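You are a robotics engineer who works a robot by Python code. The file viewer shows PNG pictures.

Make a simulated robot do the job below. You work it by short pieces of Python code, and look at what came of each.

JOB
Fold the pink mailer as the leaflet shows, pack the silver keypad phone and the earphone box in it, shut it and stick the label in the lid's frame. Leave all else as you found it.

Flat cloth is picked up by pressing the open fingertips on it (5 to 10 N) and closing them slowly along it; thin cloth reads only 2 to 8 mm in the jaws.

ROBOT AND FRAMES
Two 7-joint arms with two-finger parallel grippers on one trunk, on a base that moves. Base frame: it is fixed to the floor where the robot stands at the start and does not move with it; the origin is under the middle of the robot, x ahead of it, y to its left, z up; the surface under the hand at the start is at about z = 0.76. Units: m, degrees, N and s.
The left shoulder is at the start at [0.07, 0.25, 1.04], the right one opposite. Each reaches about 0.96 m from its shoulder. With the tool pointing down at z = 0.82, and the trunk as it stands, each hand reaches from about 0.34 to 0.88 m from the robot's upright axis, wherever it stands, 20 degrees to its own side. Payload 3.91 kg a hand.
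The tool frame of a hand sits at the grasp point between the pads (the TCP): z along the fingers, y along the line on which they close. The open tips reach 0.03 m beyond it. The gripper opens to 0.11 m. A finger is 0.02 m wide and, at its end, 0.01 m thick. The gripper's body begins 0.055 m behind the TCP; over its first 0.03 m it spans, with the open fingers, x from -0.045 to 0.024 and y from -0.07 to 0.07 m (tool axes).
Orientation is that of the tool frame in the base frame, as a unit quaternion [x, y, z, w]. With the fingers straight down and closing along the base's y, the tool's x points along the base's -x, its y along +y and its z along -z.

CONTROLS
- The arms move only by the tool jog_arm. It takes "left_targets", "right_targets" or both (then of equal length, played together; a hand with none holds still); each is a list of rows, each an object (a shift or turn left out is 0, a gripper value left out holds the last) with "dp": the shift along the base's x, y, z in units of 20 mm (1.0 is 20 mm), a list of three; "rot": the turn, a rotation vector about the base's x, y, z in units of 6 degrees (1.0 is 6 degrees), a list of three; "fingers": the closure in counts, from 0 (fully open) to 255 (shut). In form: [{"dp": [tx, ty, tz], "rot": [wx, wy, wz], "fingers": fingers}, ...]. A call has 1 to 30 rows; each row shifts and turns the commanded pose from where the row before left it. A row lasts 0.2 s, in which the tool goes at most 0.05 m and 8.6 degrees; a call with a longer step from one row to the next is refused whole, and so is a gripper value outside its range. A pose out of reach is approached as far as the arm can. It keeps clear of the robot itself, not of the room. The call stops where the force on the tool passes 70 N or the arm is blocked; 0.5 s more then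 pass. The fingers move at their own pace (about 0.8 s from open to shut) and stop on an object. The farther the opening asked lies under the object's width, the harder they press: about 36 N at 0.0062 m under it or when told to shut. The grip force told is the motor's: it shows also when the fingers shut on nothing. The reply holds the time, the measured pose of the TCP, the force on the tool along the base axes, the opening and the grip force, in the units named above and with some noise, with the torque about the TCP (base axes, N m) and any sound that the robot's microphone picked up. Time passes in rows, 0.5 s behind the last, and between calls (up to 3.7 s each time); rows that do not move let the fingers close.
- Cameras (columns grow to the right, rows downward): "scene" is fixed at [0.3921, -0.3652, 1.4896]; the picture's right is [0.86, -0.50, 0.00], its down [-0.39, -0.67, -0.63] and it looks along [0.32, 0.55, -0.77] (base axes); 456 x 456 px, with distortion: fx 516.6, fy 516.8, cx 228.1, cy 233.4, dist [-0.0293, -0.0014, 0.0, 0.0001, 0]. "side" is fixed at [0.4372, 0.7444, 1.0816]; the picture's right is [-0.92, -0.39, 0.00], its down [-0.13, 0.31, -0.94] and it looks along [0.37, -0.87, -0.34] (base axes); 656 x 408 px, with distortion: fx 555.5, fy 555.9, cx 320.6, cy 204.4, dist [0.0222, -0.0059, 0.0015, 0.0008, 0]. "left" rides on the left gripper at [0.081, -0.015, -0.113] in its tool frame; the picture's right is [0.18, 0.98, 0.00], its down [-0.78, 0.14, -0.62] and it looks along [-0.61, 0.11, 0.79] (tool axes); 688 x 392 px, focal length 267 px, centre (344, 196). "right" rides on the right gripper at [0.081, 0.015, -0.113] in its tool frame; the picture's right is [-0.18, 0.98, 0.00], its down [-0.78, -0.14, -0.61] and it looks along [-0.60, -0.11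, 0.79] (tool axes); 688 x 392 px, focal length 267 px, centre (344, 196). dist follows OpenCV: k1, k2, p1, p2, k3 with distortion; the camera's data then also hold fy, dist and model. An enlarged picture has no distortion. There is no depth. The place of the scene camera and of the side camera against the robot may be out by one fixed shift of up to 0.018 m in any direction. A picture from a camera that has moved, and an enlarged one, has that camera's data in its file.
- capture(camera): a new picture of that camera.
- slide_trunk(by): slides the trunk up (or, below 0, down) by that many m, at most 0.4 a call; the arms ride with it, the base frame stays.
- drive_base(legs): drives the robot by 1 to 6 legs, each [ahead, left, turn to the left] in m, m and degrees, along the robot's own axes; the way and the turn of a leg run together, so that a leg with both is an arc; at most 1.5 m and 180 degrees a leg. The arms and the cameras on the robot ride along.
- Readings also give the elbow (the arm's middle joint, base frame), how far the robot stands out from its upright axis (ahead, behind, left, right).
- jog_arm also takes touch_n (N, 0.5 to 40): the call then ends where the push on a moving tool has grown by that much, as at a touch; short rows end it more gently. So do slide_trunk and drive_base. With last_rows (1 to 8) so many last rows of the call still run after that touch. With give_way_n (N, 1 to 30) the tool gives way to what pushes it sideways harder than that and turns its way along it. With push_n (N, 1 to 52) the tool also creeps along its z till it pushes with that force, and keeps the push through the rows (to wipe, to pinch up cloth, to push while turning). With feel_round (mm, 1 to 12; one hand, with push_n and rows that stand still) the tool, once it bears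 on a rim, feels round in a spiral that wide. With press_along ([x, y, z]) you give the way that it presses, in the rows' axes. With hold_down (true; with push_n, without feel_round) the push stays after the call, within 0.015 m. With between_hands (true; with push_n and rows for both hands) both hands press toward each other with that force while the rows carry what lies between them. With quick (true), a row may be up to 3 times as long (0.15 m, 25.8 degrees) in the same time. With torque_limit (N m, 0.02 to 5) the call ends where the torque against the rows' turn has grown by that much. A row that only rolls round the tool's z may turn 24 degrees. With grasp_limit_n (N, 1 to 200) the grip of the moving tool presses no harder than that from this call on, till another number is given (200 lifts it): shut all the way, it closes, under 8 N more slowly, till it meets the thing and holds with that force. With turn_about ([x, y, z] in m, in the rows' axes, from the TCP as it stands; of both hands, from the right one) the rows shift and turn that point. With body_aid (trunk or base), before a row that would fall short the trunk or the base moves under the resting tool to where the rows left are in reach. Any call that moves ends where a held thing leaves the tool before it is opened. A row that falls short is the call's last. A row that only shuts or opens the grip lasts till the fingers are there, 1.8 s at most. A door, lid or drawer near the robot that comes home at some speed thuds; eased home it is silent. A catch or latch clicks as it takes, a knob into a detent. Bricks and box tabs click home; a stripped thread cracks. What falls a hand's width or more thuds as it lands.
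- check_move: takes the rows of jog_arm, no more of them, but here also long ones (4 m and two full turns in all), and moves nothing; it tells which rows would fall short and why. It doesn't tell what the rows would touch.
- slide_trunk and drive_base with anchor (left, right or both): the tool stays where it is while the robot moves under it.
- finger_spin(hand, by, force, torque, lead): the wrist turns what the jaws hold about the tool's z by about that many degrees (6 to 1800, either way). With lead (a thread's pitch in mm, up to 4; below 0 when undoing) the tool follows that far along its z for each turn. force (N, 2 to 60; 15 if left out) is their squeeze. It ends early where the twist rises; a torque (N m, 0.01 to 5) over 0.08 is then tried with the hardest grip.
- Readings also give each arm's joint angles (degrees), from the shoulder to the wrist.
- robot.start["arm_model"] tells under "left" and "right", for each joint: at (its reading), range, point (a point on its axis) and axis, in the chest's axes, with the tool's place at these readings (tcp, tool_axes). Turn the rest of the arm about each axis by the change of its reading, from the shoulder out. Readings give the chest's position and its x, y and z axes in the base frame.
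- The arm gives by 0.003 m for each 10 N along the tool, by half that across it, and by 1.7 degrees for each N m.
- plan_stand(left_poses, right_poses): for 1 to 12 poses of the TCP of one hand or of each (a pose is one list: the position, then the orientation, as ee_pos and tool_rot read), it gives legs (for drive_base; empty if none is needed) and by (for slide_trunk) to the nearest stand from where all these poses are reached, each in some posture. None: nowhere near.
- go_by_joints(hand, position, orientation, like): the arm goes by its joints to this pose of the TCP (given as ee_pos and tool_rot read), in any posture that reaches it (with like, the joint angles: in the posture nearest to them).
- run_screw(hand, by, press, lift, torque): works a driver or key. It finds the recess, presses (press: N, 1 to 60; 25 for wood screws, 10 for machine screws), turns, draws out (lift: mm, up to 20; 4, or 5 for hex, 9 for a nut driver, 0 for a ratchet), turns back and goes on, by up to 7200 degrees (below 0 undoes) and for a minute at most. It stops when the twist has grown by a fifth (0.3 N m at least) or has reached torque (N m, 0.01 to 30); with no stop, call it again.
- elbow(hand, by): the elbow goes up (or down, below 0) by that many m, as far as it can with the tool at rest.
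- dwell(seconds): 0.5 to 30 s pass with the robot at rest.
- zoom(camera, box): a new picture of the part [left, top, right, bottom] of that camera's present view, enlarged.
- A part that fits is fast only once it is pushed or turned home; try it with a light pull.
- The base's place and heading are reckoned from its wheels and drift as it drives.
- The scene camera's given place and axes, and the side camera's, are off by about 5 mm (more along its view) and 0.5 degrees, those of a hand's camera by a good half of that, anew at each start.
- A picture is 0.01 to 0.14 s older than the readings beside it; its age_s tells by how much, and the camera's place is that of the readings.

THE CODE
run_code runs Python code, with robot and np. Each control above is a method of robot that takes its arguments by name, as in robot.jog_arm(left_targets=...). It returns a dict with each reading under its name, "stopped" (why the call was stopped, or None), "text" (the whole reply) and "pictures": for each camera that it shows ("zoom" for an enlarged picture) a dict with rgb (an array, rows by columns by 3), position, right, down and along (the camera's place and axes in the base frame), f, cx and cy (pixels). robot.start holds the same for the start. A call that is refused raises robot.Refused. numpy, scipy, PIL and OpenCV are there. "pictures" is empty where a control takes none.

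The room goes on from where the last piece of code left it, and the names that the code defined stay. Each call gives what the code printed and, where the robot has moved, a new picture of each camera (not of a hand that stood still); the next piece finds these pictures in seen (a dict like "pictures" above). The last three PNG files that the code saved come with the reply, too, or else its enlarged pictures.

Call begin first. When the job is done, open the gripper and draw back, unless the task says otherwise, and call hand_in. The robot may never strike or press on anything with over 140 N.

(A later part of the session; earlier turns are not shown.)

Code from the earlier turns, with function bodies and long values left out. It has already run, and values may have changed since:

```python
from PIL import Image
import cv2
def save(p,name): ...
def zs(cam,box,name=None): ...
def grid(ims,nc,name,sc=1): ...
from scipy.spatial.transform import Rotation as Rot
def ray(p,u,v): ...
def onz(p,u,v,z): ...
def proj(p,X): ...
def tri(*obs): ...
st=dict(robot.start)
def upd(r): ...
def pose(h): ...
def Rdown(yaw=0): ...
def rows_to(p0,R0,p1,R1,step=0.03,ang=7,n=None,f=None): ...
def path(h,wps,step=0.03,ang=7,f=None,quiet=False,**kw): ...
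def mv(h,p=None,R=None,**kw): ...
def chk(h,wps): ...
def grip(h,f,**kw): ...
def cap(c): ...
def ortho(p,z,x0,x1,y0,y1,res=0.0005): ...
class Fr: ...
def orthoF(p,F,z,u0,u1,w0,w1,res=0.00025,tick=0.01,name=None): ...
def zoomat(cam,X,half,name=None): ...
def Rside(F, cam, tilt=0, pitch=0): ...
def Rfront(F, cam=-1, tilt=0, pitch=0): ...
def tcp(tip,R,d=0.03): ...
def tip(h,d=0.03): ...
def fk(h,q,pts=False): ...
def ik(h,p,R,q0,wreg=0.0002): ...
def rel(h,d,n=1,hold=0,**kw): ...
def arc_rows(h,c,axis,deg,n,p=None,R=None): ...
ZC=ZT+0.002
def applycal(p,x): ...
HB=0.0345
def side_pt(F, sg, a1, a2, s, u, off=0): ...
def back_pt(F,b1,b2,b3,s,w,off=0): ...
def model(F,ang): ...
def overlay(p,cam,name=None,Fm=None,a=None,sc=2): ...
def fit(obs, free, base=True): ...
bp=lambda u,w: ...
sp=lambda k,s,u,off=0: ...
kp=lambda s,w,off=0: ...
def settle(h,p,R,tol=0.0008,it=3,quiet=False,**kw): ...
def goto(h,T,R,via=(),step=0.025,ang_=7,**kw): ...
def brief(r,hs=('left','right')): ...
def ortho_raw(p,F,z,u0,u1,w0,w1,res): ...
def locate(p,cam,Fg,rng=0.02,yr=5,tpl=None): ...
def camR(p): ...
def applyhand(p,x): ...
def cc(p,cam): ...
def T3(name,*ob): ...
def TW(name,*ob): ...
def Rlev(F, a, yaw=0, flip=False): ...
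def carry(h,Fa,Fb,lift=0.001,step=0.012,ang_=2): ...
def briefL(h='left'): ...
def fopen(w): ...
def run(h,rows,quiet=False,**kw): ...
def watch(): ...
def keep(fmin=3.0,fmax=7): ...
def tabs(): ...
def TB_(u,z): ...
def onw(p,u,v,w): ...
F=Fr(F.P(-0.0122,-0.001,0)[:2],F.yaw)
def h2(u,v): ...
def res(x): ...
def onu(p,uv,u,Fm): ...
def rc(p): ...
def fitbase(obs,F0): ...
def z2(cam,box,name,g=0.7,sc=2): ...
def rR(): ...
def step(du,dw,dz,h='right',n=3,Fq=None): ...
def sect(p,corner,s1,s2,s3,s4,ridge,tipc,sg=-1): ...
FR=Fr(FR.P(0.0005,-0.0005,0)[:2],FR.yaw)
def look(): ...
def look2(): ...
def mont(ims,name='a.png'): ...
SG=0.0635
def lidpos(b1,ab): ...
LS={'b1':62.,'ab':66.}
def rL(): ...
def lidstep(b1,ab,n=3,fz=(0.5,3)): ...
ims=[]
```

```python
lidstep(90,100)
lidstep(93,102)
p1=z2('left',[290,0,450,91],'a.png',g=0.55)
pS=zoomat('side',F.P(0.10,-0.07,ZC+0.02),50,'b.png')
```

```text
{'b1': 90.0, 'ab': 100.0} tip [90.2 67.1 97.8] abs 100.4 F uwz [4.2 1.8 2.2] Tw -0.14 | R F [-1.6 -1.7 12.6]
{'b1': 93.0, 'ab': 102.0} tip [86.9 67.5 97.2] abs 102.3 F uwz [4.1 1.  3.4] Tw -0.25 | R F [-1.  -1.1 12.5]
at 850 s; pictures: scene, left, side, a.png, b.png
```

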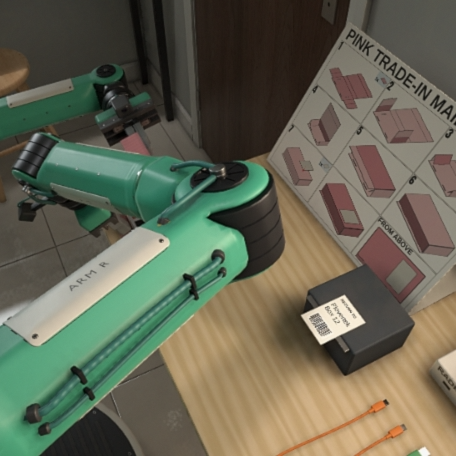

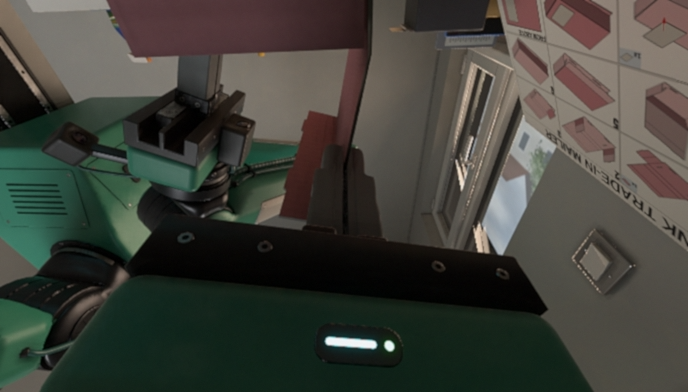

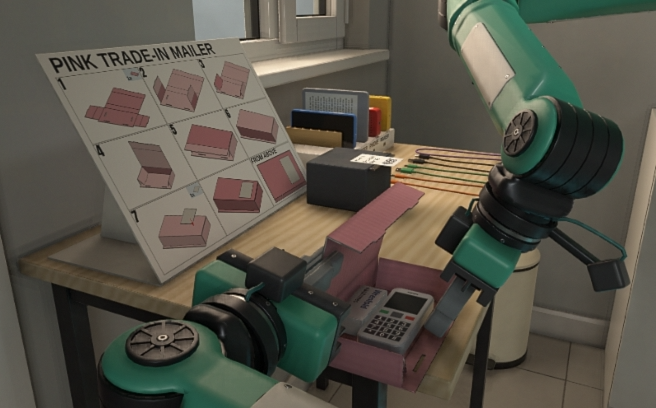

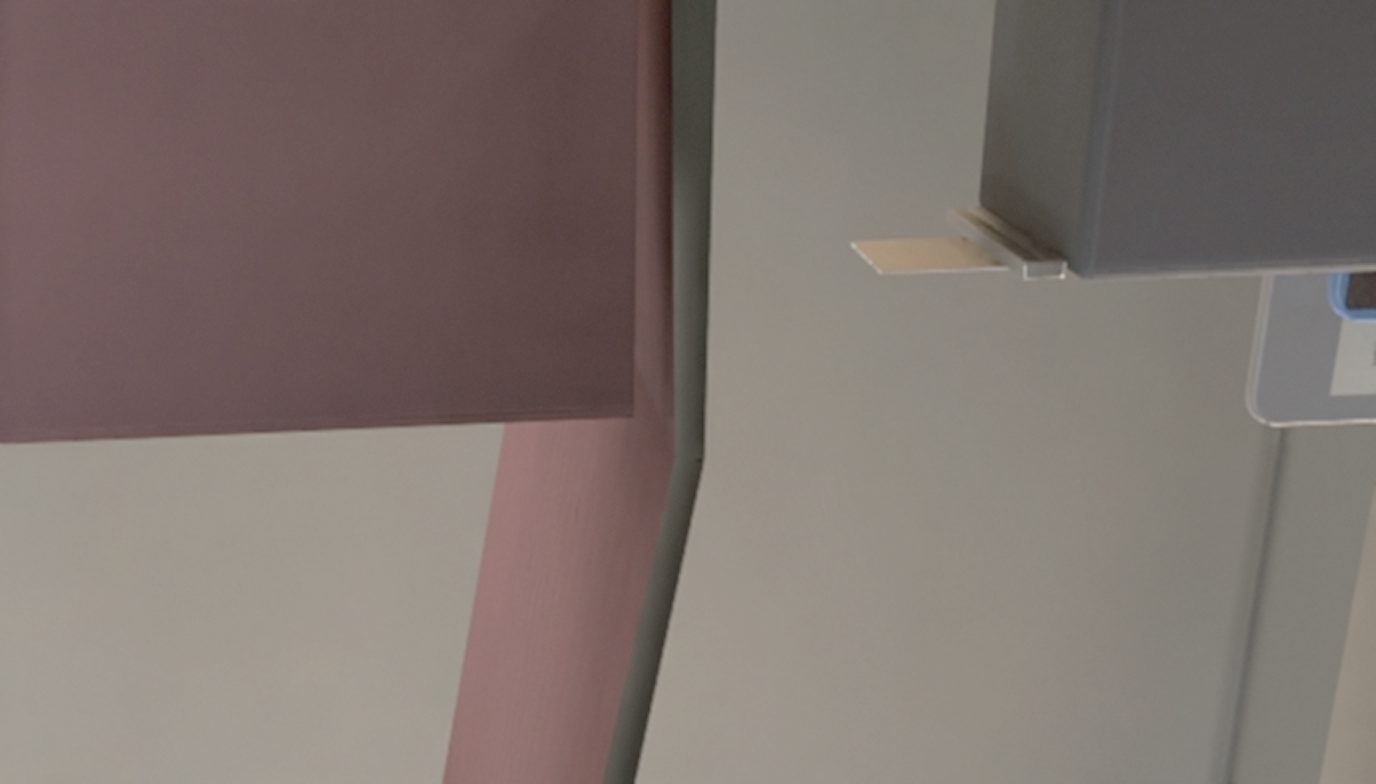

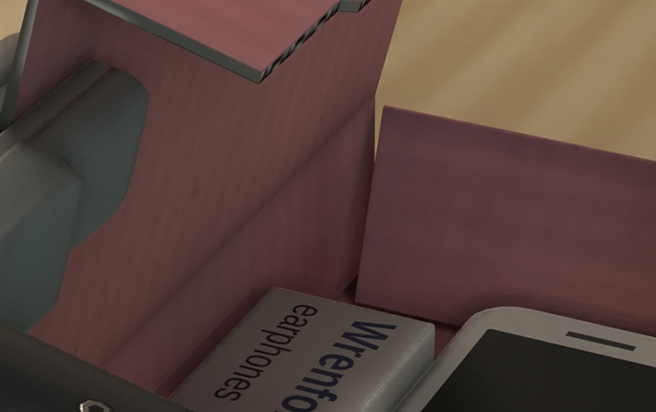

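```python
lidstep(96,107)
lidstep(97,113)
p1=z2('left',[290,0,450,91],'a.png',g=0.55)
pS=zoomat('side',F.P(0.04,0,ZC+0.07),130,'b.png')
```

```text
{'b1': 96.0, 'ab': 107.0} tip [76.4 66.9 95.9] abs 107.4 F uwz [2.9 1.9 1.4] Tw -0.20 | R F [-1.3 -2.4 13. ]
{'b1': 97.0, 'ab': 113.0} tip [72.6 67.3 92.5] abs 113.2 F uwz [3.1 2.6 1.4] Tw -0.09 | R F [-3.5 -2.4 13.1]
at 853 s; pictures: scene, left, side, a.png, b.png
```

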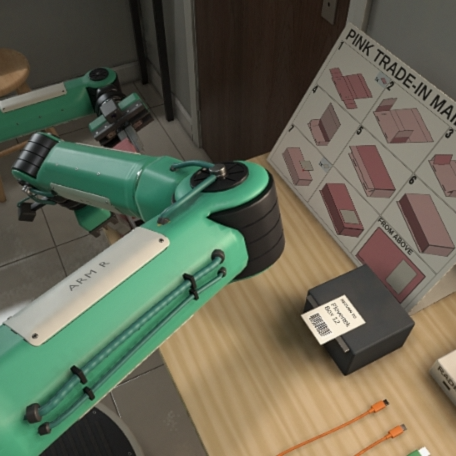

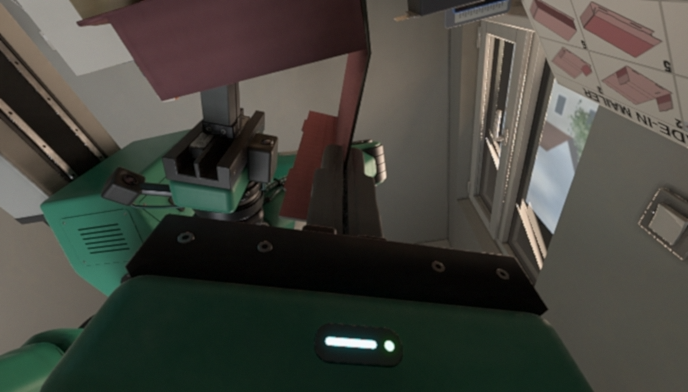

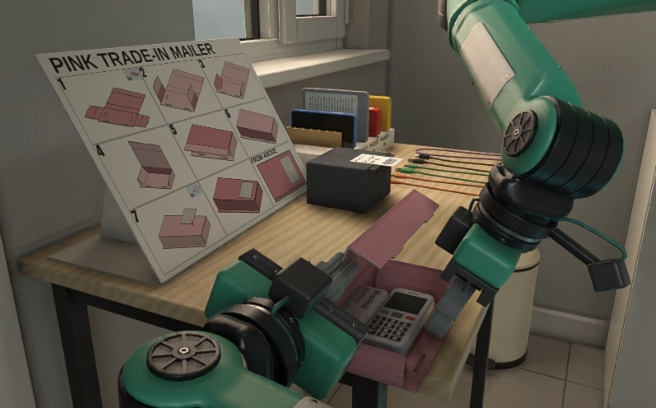

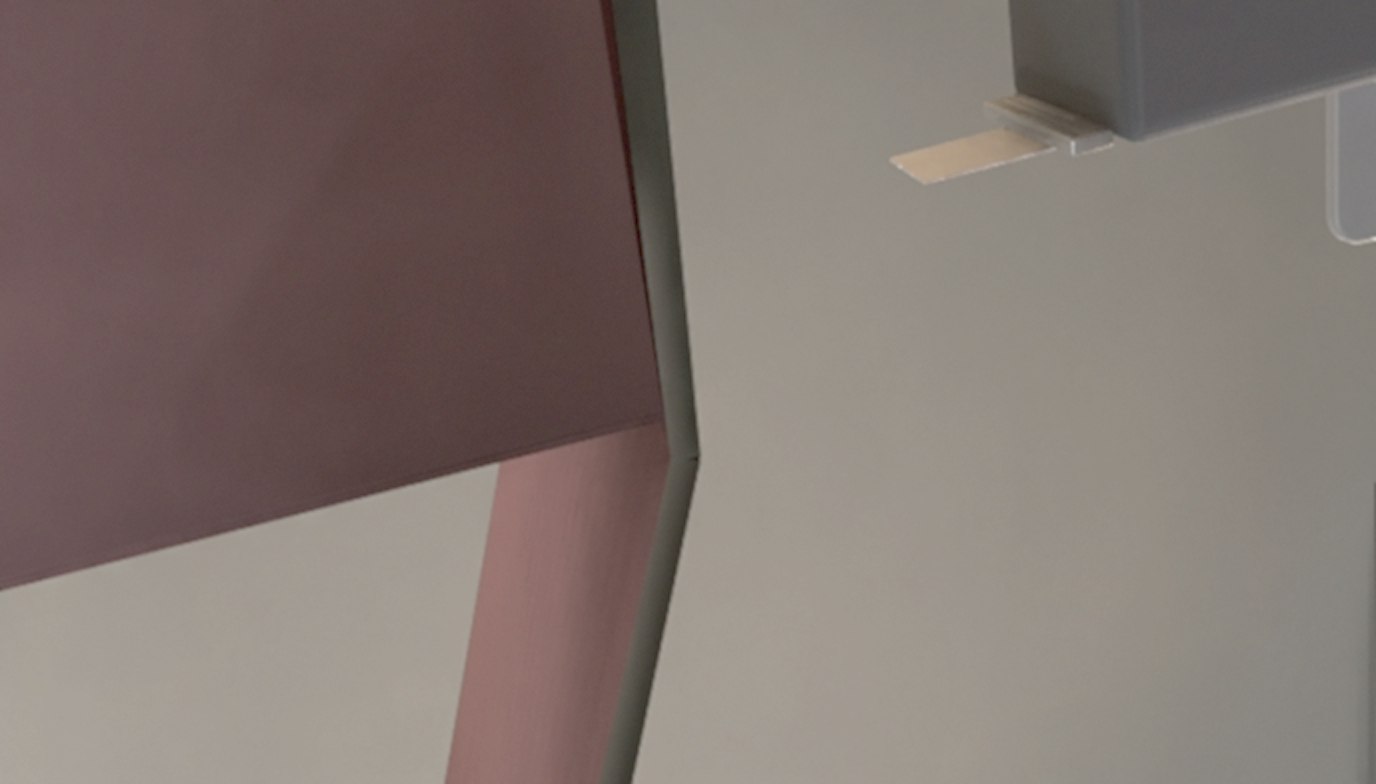

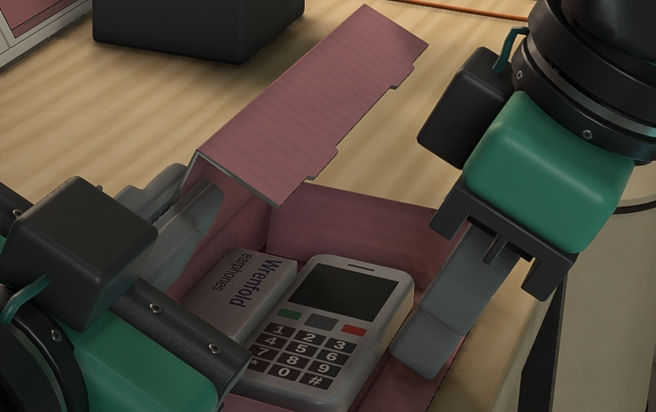

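```python
lidstep(95.5,118)
lidstep(95,122)
ims=[look2()]
for i in range(3):
    step(0,0,1.6,n=3); ims.append(look2())
rL()
mont(ims,'c.png')
p1=z2('left',[290,0,450,91],'a.png',g=0.55)
pS=zoomat('side',F.P(0.04,0,ZC+0.07),130,'b.png')
```

```text
{'b1': 95.5, 'ab': 118.0} tip [67.2 68.1 90.6] abs 118.0 F uwz [-0.7  1.   3. ] Tw 0.02 | R F [-2.4 -1.4 12.3]
{'b1': 95.0, 'ab': 122.0} tip [64.  67.7 88.4] abs 122.3 F uwz [-0.6  1.4  3.2] Tw -0.03 | R F [-1.1 -2.2 13.7]
R tip [12.7 -8.8  4.6] F uwz [-1.6 -0.1  9.2] open 0.1 g 7.7 | L F [0.5 0.1 2.5]
R tip [12.6 -8.7  4.7] F uwz [-2.7  0.5  4.3] open 0.1 g 7.3 | L F [1.  0.4 3.1]
R tip [12.9 -8.8  4.8] F uwz [-0.8  0.9  2.9] open 0.1 g 7.6 | L F [0.2 0.6 4.1]
{'b1': 95.0, 'ab': 122.0} tip [64.1 67.6 88.4] abs 122.2 F uwz [0.2 0.6 4.1] Tw -0.06 | R F [-0.8  0.9  2.9]
at 859 s; pictures: scene, left, side, c.png, a.png, b.png
```

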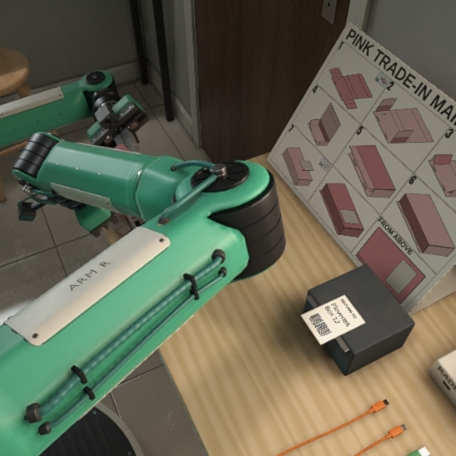

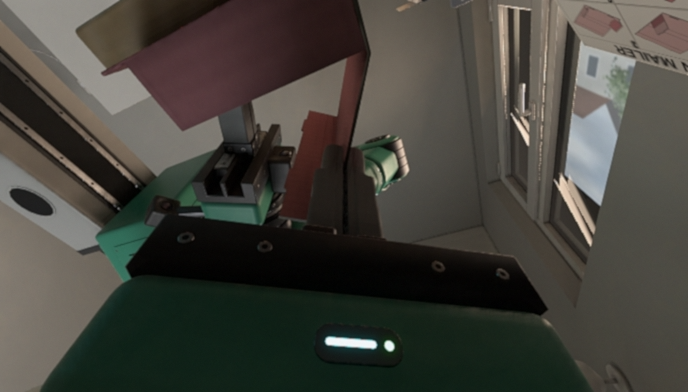

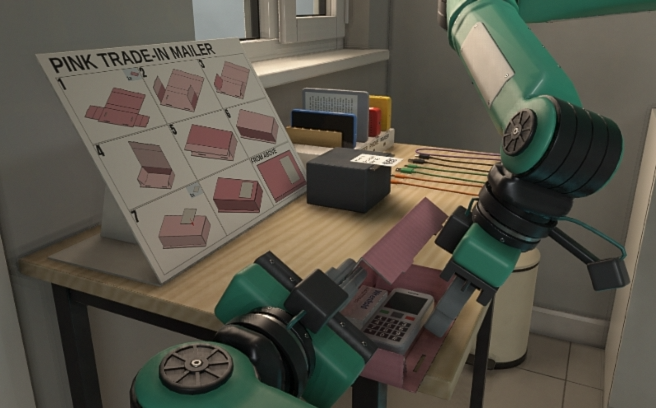

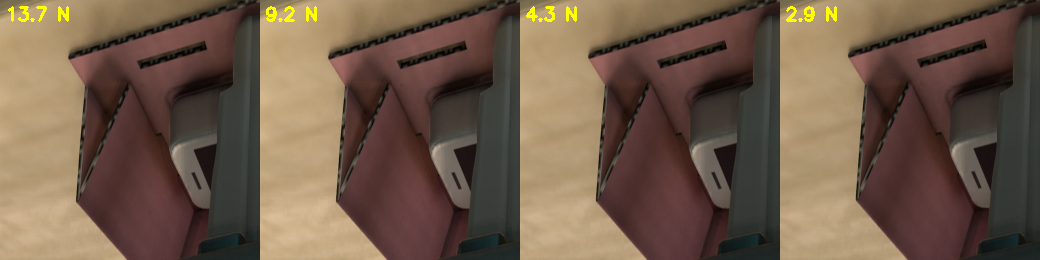

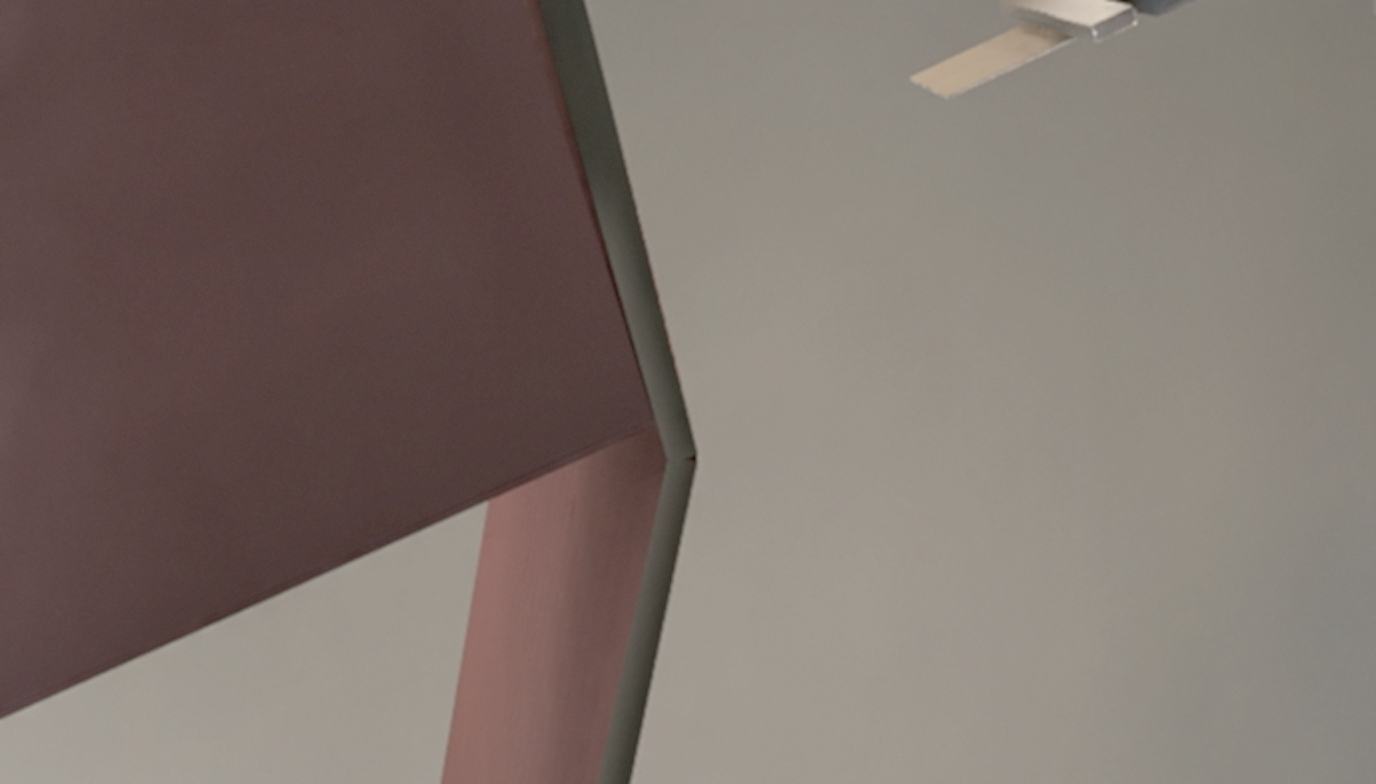

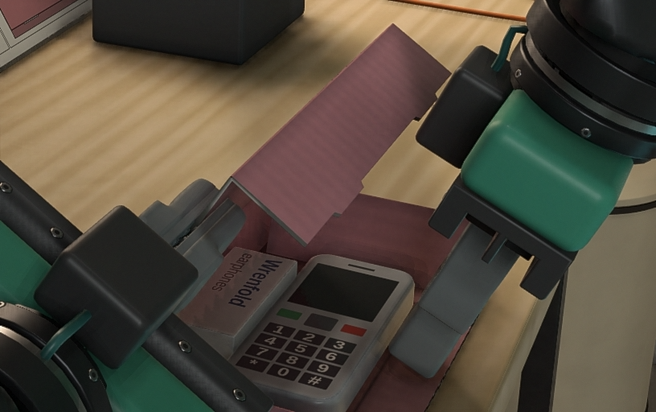

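```python
step(-1,0,2.5)
step(-8,0,5)
step(-35,0,0,n=5)
lidstep(93,130,n=4)
lidstep(93,138,n=4)
lidstep(93,146,n=4)
p1=z2('left',[190,0,470,160],'a.png',g=0.55)
p2=z2('right',[210,130,550,324],'b.png')
```

```text
R tip [11.1 -8.3  5.4] F uwz [ 0.2  0.3 -0.2] open 0.1 g 7.5 | L F [ 0.1 -0.4  4.4]
R tip [ 2.2 -7.3 11.6] F uwz [-0.   0.2 -0.8] open 0.1 g 7.5 | L F [ 0.5 -0.6  3.2]
R tip [-30.6  -8.2  12.7] F uwz [-0.9  0.2 -0.9] open 0.1 g 7.1 | L F [0.2 0.1 4. ]
{'b1': 93.0, 'ab': 130.0} tip [58.  66.3 82.8] abs 129.8 F uwz [-1.   1.2  2.7] Tw 0.05 | R F [-0.7 -0.6  0.7]
{'b1': 93.0, 'ab': 138.0} tip [51.2 65.4 77.1] abs 137.7 F uwz [ 0.  -0.3 -0.1] Tw 0.05 | R F [0.4 0.2 0.7]
{'b1': 93.0, 'ab': 146.0} tip [45.6 66.6 70.7] abs 145.8 F uwz [1.2 0.7 0.9] Tw 0.03 | R F [ 0.3 -0.3 -0.2]
at 868 s; pictures: scene, right, left, side, a.png, b.png
```

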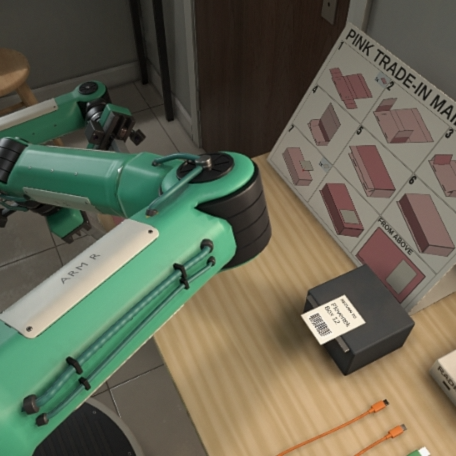

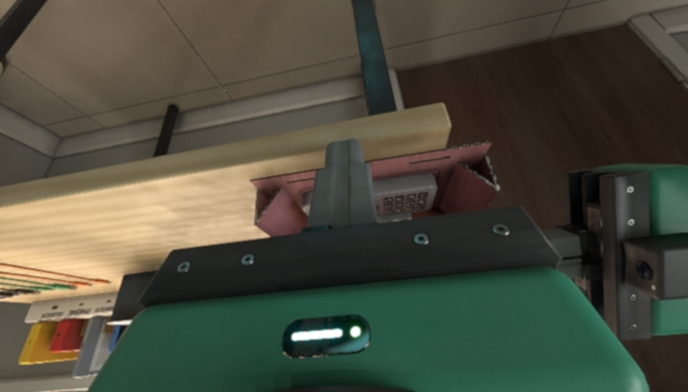

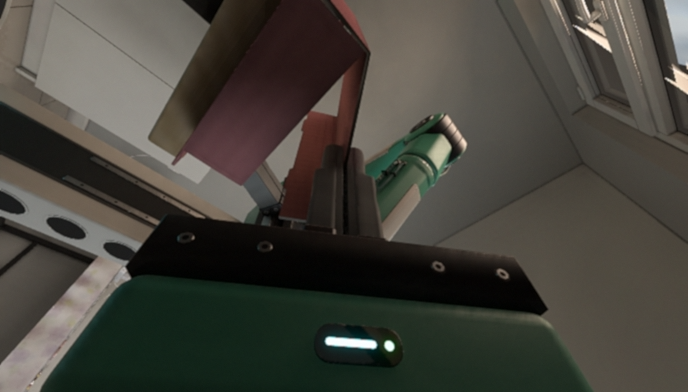

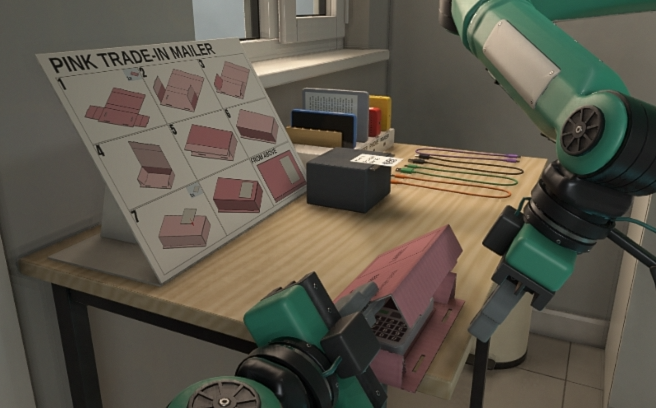

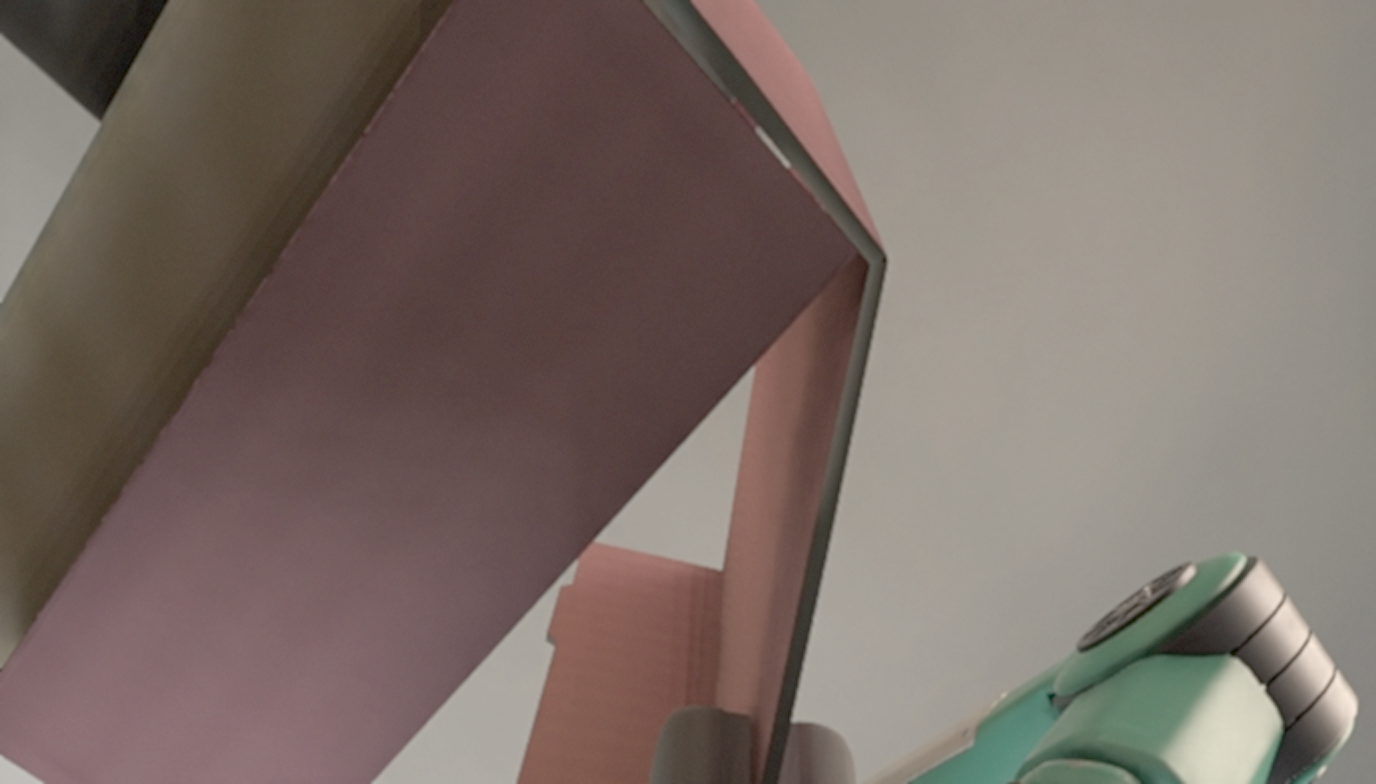

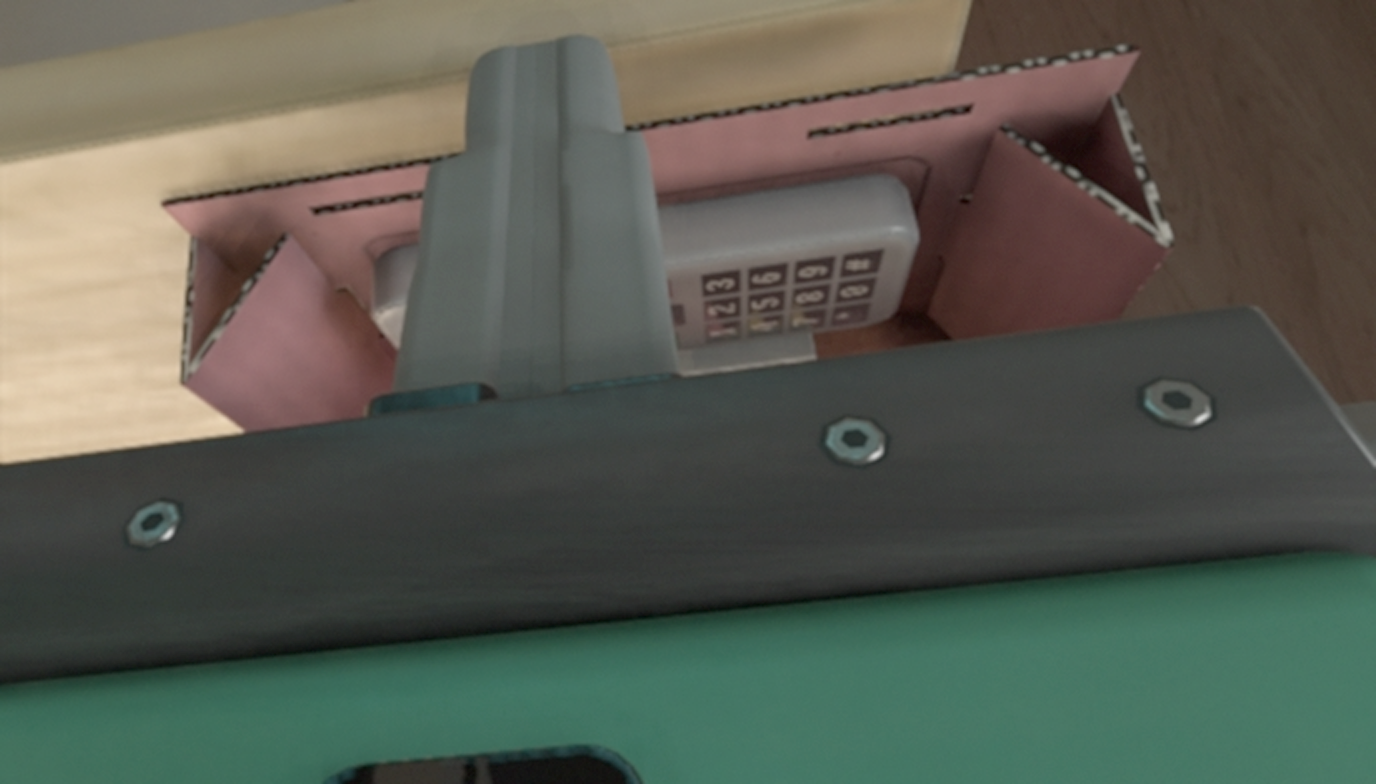

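```python
goto('right',FR.P(-0.018,-0.008,ZC+0.016),Rfront(FR,-1,0,-40),quiet=True); rR()
p0=cap('right')
def zat(cam,X,hw,name,g=0.7):
    p=cap(cam); u,v=proj(p,X)[0]; H,W=p['rgb'].shape[:2]; hh=hw*H/W
    u=min(max(u,hw),W-hw); v=min(max(v,hh),H-hh)
    return z2(cam,[int(u-hw),int(v-hh),int(u+hw),int(v+hh)],name,g=g)
p1=zat('right',FR.P(0.012,-0.062,ZC+0.012),62,'a.png')
p2=zat('right',FR.P(0.012,0.062,ZC+0.012),66,'b.png')
```

```text
R tip [-17.8  -7.8  15.7] F uwz [-0.4  0.1  0.1] open 0.1 g 8.1 | L F [-1.7  0.5  1.7]
at 869 s; pictures: scene, right, side, a.png, b.png
```

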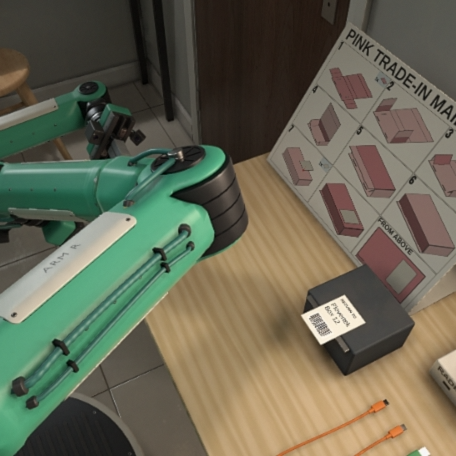

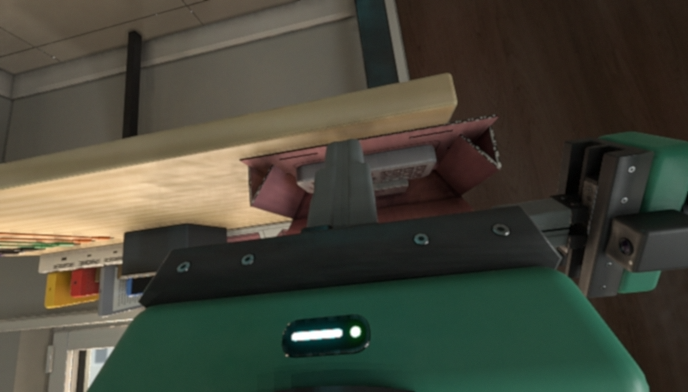

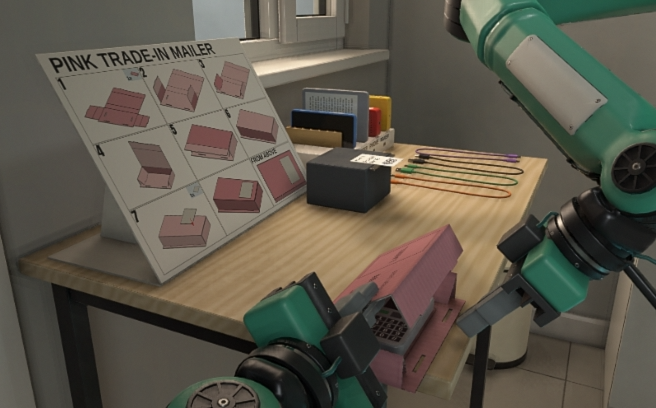

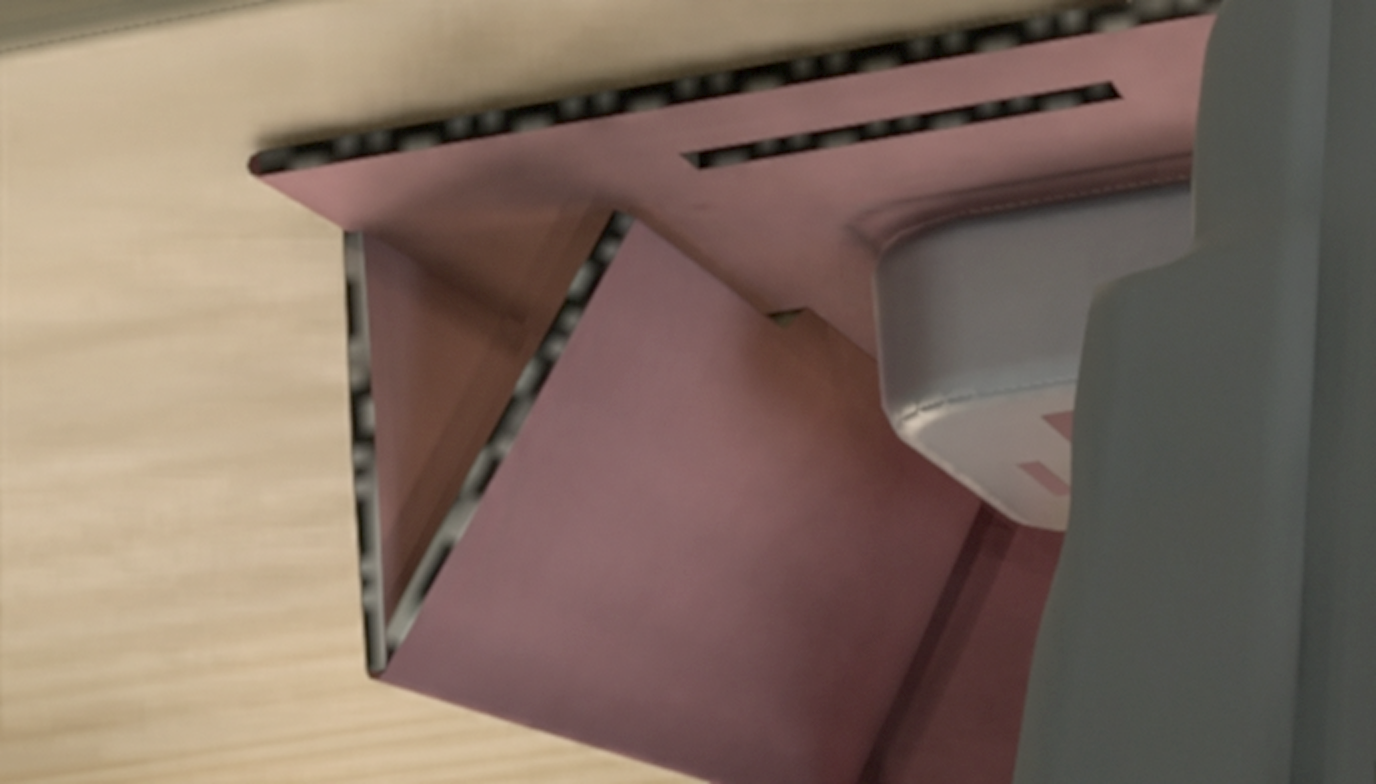

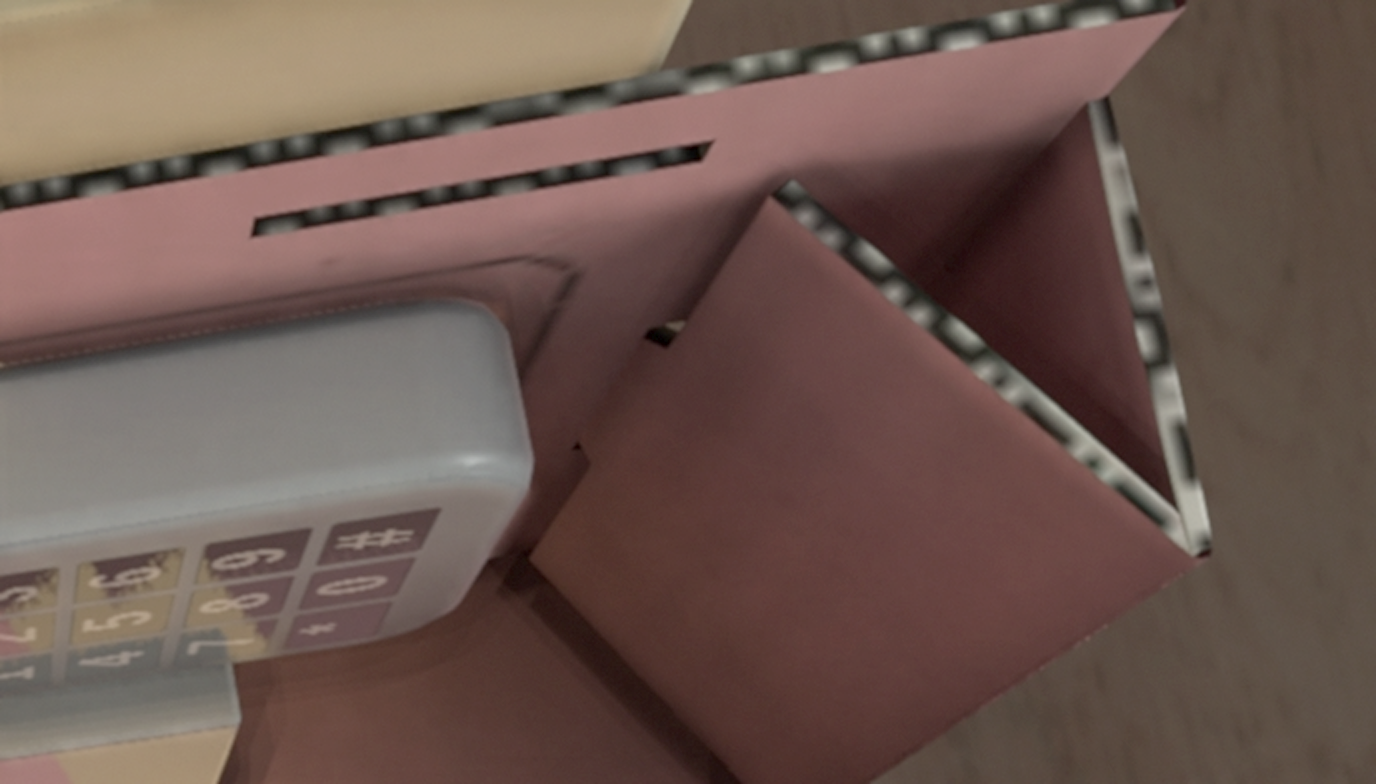

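```python
sect(p1,(255,174),(680,153),(1113,81),(1124,98),(700,169),(383,668),(626,216))
sect(p2,(1186,11),(714,141),(255,219),(249,237),(703,161),(1193,547),(781,189),sg=1)
obs=[(p1,(0,-88),(255,174)),(p1,(8.2,-62.2),(680,153)),(p1,(8.2,-32.8),(1113,81)),(p1,(11.4,-32.8),(1124,98)),(p1,(11.4,-62.2),(700,169)),(p1,(43.4,-66.2),(804,307)),
(p2,(0,88),(1186,11)),(p2,(8.2,62.2),(714,141)),(p2,(8.2,32.8),(255,219)),(p2,(11.4,32.8),(249,237)),(p2,(11.4,62.2),(703,161)),(p2,(43.4,66.2),(645,333)),(p2,(71.9,66.2),(573,449))]
Fm,zc=fitbase(obs,FR)
for p,uv,u,n in((p1,(353,231),.012,'Rfoot'),(p1,(383,668),.012,'Rridge'),(p1,(626,216),.0148,'Rsh'),(p2,(1099,100),.012,'Lfoot'),(p2,(1193,547),.012,'Lridge'),(p2,(781,189),.0148,'Lsh'),(p1,(779,326),.044,'Rtabroot'),(p2,(667,348),.044,'Ltabroot')):
    print(n,((onu(rc(p),h2(*uv),u,Fm)-[0,0,zc])*1000).round(1))
```

```text
base [-3.   0.9  0.7 -0.6] angles [ 91.6 147.5] ridge [86.7 30.6] shoulder [69.  1.] tab [67.6 -1.3] res 1.2
base [-2.8  0.7  0.3 -0.7] angles [ 92.4 145.3] ridge [86.3 30.6] shoulder [67.9  1.4] tab [66.4 -0.9] res 1.0
du,dw,dyaw,dz [-2.23  0.81  0.31 -0.89] 3.1
Rfoot [ 12.  -87.4   0.2]
Rridge [ 12.  -86.6  31. ]
Rsh [ 14.8 -68.9   1.3]
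Lfoot [12.  87.6 -0. ]
Lridge [12.  86.5 30.6]
Lsh [14.8 68.   1.4]
Rtabroot [ 44.  -68.6   0.9]
Ltabroot [44.  67.3  1.3]
at 869 s; pictures: none, as the robot has not moved
```

```python
FR=Fm
Rq=Rot.from_rotvec(np.radians(5)*FR.U)*Rfront(FR,-1,0,-42)
print((Rq.as_matrix()[:,2]@np.array([FR.U,FR.W,FR.Z]).T).round(2))
chk('right',[(tcp(FR.P(-0.015,0.0815,ZC+0.018),Rq),Rq),(tcp(FR.P(0.027,0.0815,ZC+0.018),Rq),Rq)])
grip('right',fopen(0.024),quiet=True)
goto('right',FR.P(-0.012,0.0815,ZC+0.018),Rq,step=0.015,quiet=True); rR()
p2=zat('right',FR.P(0.012,0.075,ZC+0.012),66,'b.png')
```

```text
[ 0.67  0.06 -0.74]
right hand would fall short: row 1, 2 (row 1: the arm would meet the robot's body; short by 0.05 m and 3.0 degrees; no clear posture reaches the last pose from here; it does with the base 0.071 m ahead and 0.071 to the left; it does with the tool turned by [1.0, 15.0, 1.0] degrees about the base axes; with body_aid the robot looks for a place from which the rows are in reach)
R tip [-14.1  30.9  15.7] F uwz [-0.4  0.7 -0.6] open 24.0 g 0.2 | L F [0.5 0.1 1.4]
at 872 s; pictures: scene, right, side, b.png
```

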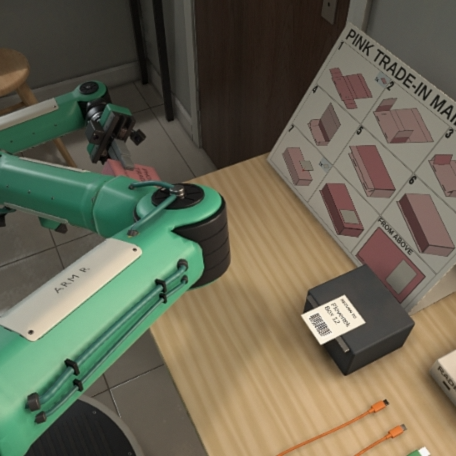

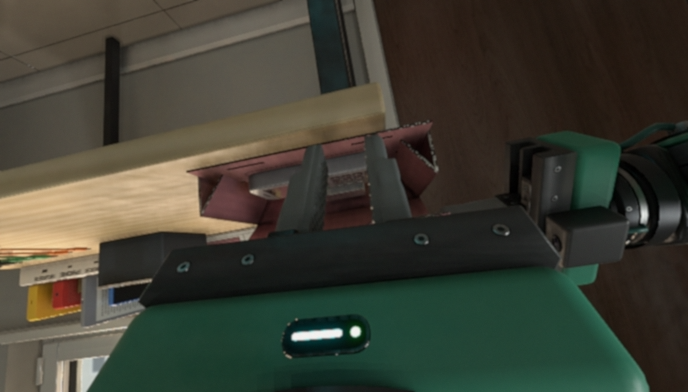

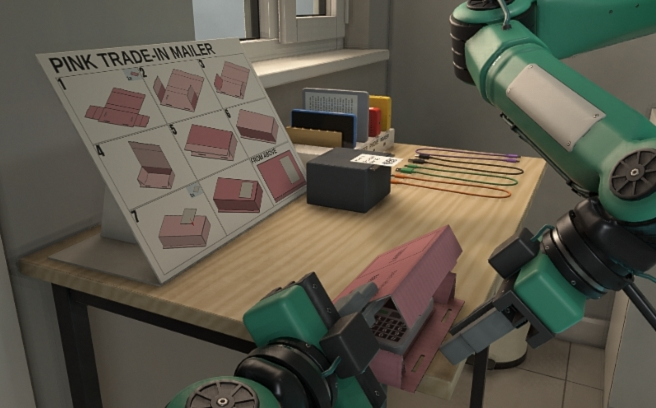

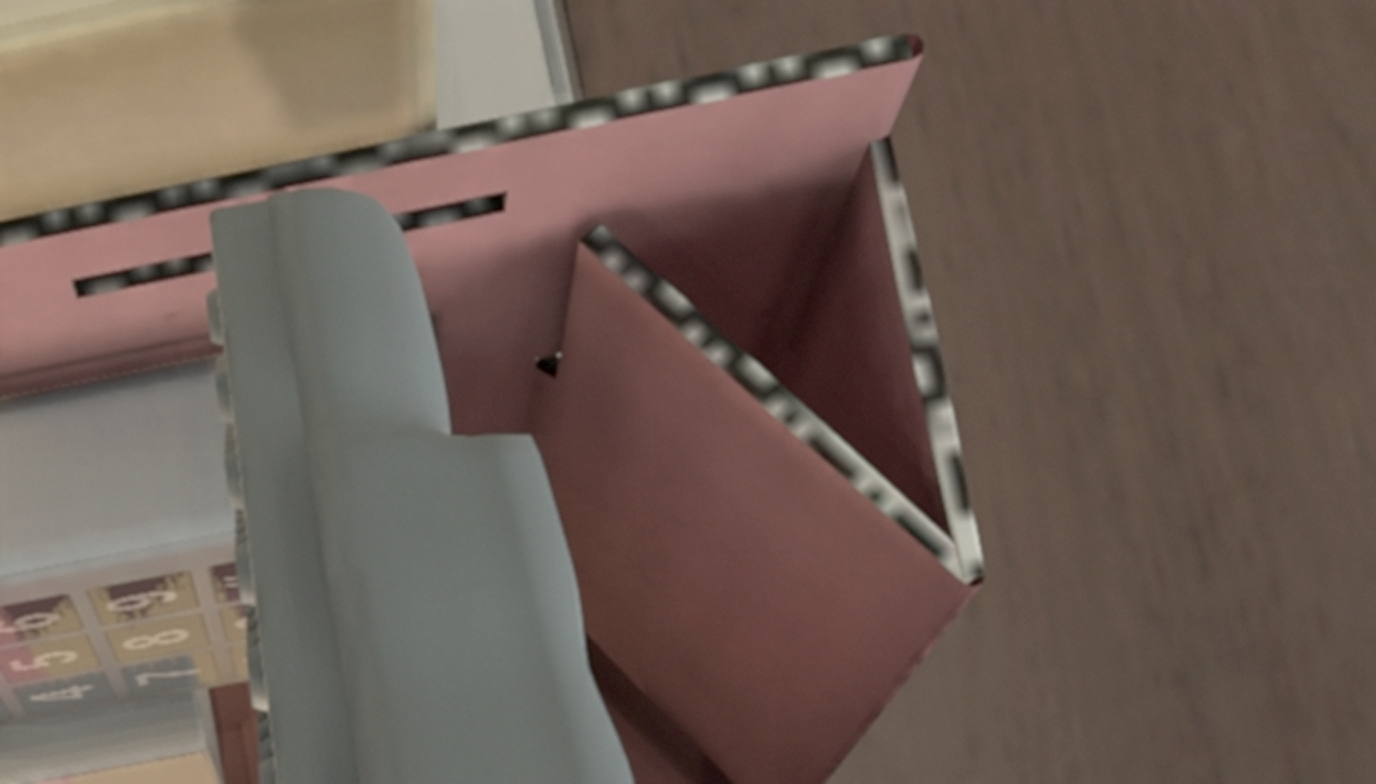

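```python
Rv=Rfront(FR,-1,0,-35)
goto('right',FR.P(-0.03,-0.03,ZC+0.025),Rv,quiet=True); rR()
lidstep(93,146,n=1,fz=(-0.5,0.8))
for i in range(5):
    f=st['left_contact_force'][2]
    r=rel('left',-0.01*F.W+np.array([0,0,0.0005 if f>1.5 else (-0.0004 if f<-1 else 0)]),n=4,hold=3,quiet=True); rL()
F=Fr(F.P(0,-0.05,0)[:2],F.yaw); FR=Fr(FR.P(0,-0.05,0)[:2],FR.yaw)
p1=zat('right',FR.P(0.012,-0.062,ZC+0.012),62,'a.png')
p2=zat('right',FR.P(0.012,0.062,ZC+0.012),66,'b.png')
```

```text
R tip [-30.1 -29.6  24.7] F uwz [ 0.2 -0.3  0. ] open 24.0 g 0.0 | L F [0.7 0.7 2. ]
{'b1': 93.0, 'ab': 146.0} tip [46.  66.7 70.5] abs 145.7 F uwz [-0.   0.2  1.7] Tw -0.00 | R F [-0.5 -0.2  0. ]
{'b1': 93.0, 'ab': 146.0} tip [46.3 56.6 70.4] abs 145.7 F uwz [-0.4  1.7  1.3] Tw -0.03 | R F [-0.5 -0.2  0.2]
{'b1': 93.0, 'ab': 146.0} tip [47.2 47.8 70.5] abs 145.7 F uwz [0.2 1.  0.2] Tw 0.02 | R F [ 0.4 -0.2  0.2]
{'b1': 93.0, 'ab': 146.0} tip [45.7 36.8 70.1] abs 145.6 F uwz [-0.6 -0.3 -0.4] Tw 0.07 | R F [ 0.8 -0.6  0.2]
{'b1': 93.0, 'ab': 146.0} tip [47.2 26.8 69.8] abs 145.6 F uwz [0.8 0.2 0.4] Tw 0.08 | R F [0.2 0.9 0.3]
{'b1': 93.0, 'ab': 146.0} tip [46.1 16.4 72.4] abs 145.7 F uwz [-0.3  1.   0.5] Tw -0.01 | R F [-0.   0.2  0.4]
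at 883 s; pictures: scene, right, left, side, a.png, b.png
```

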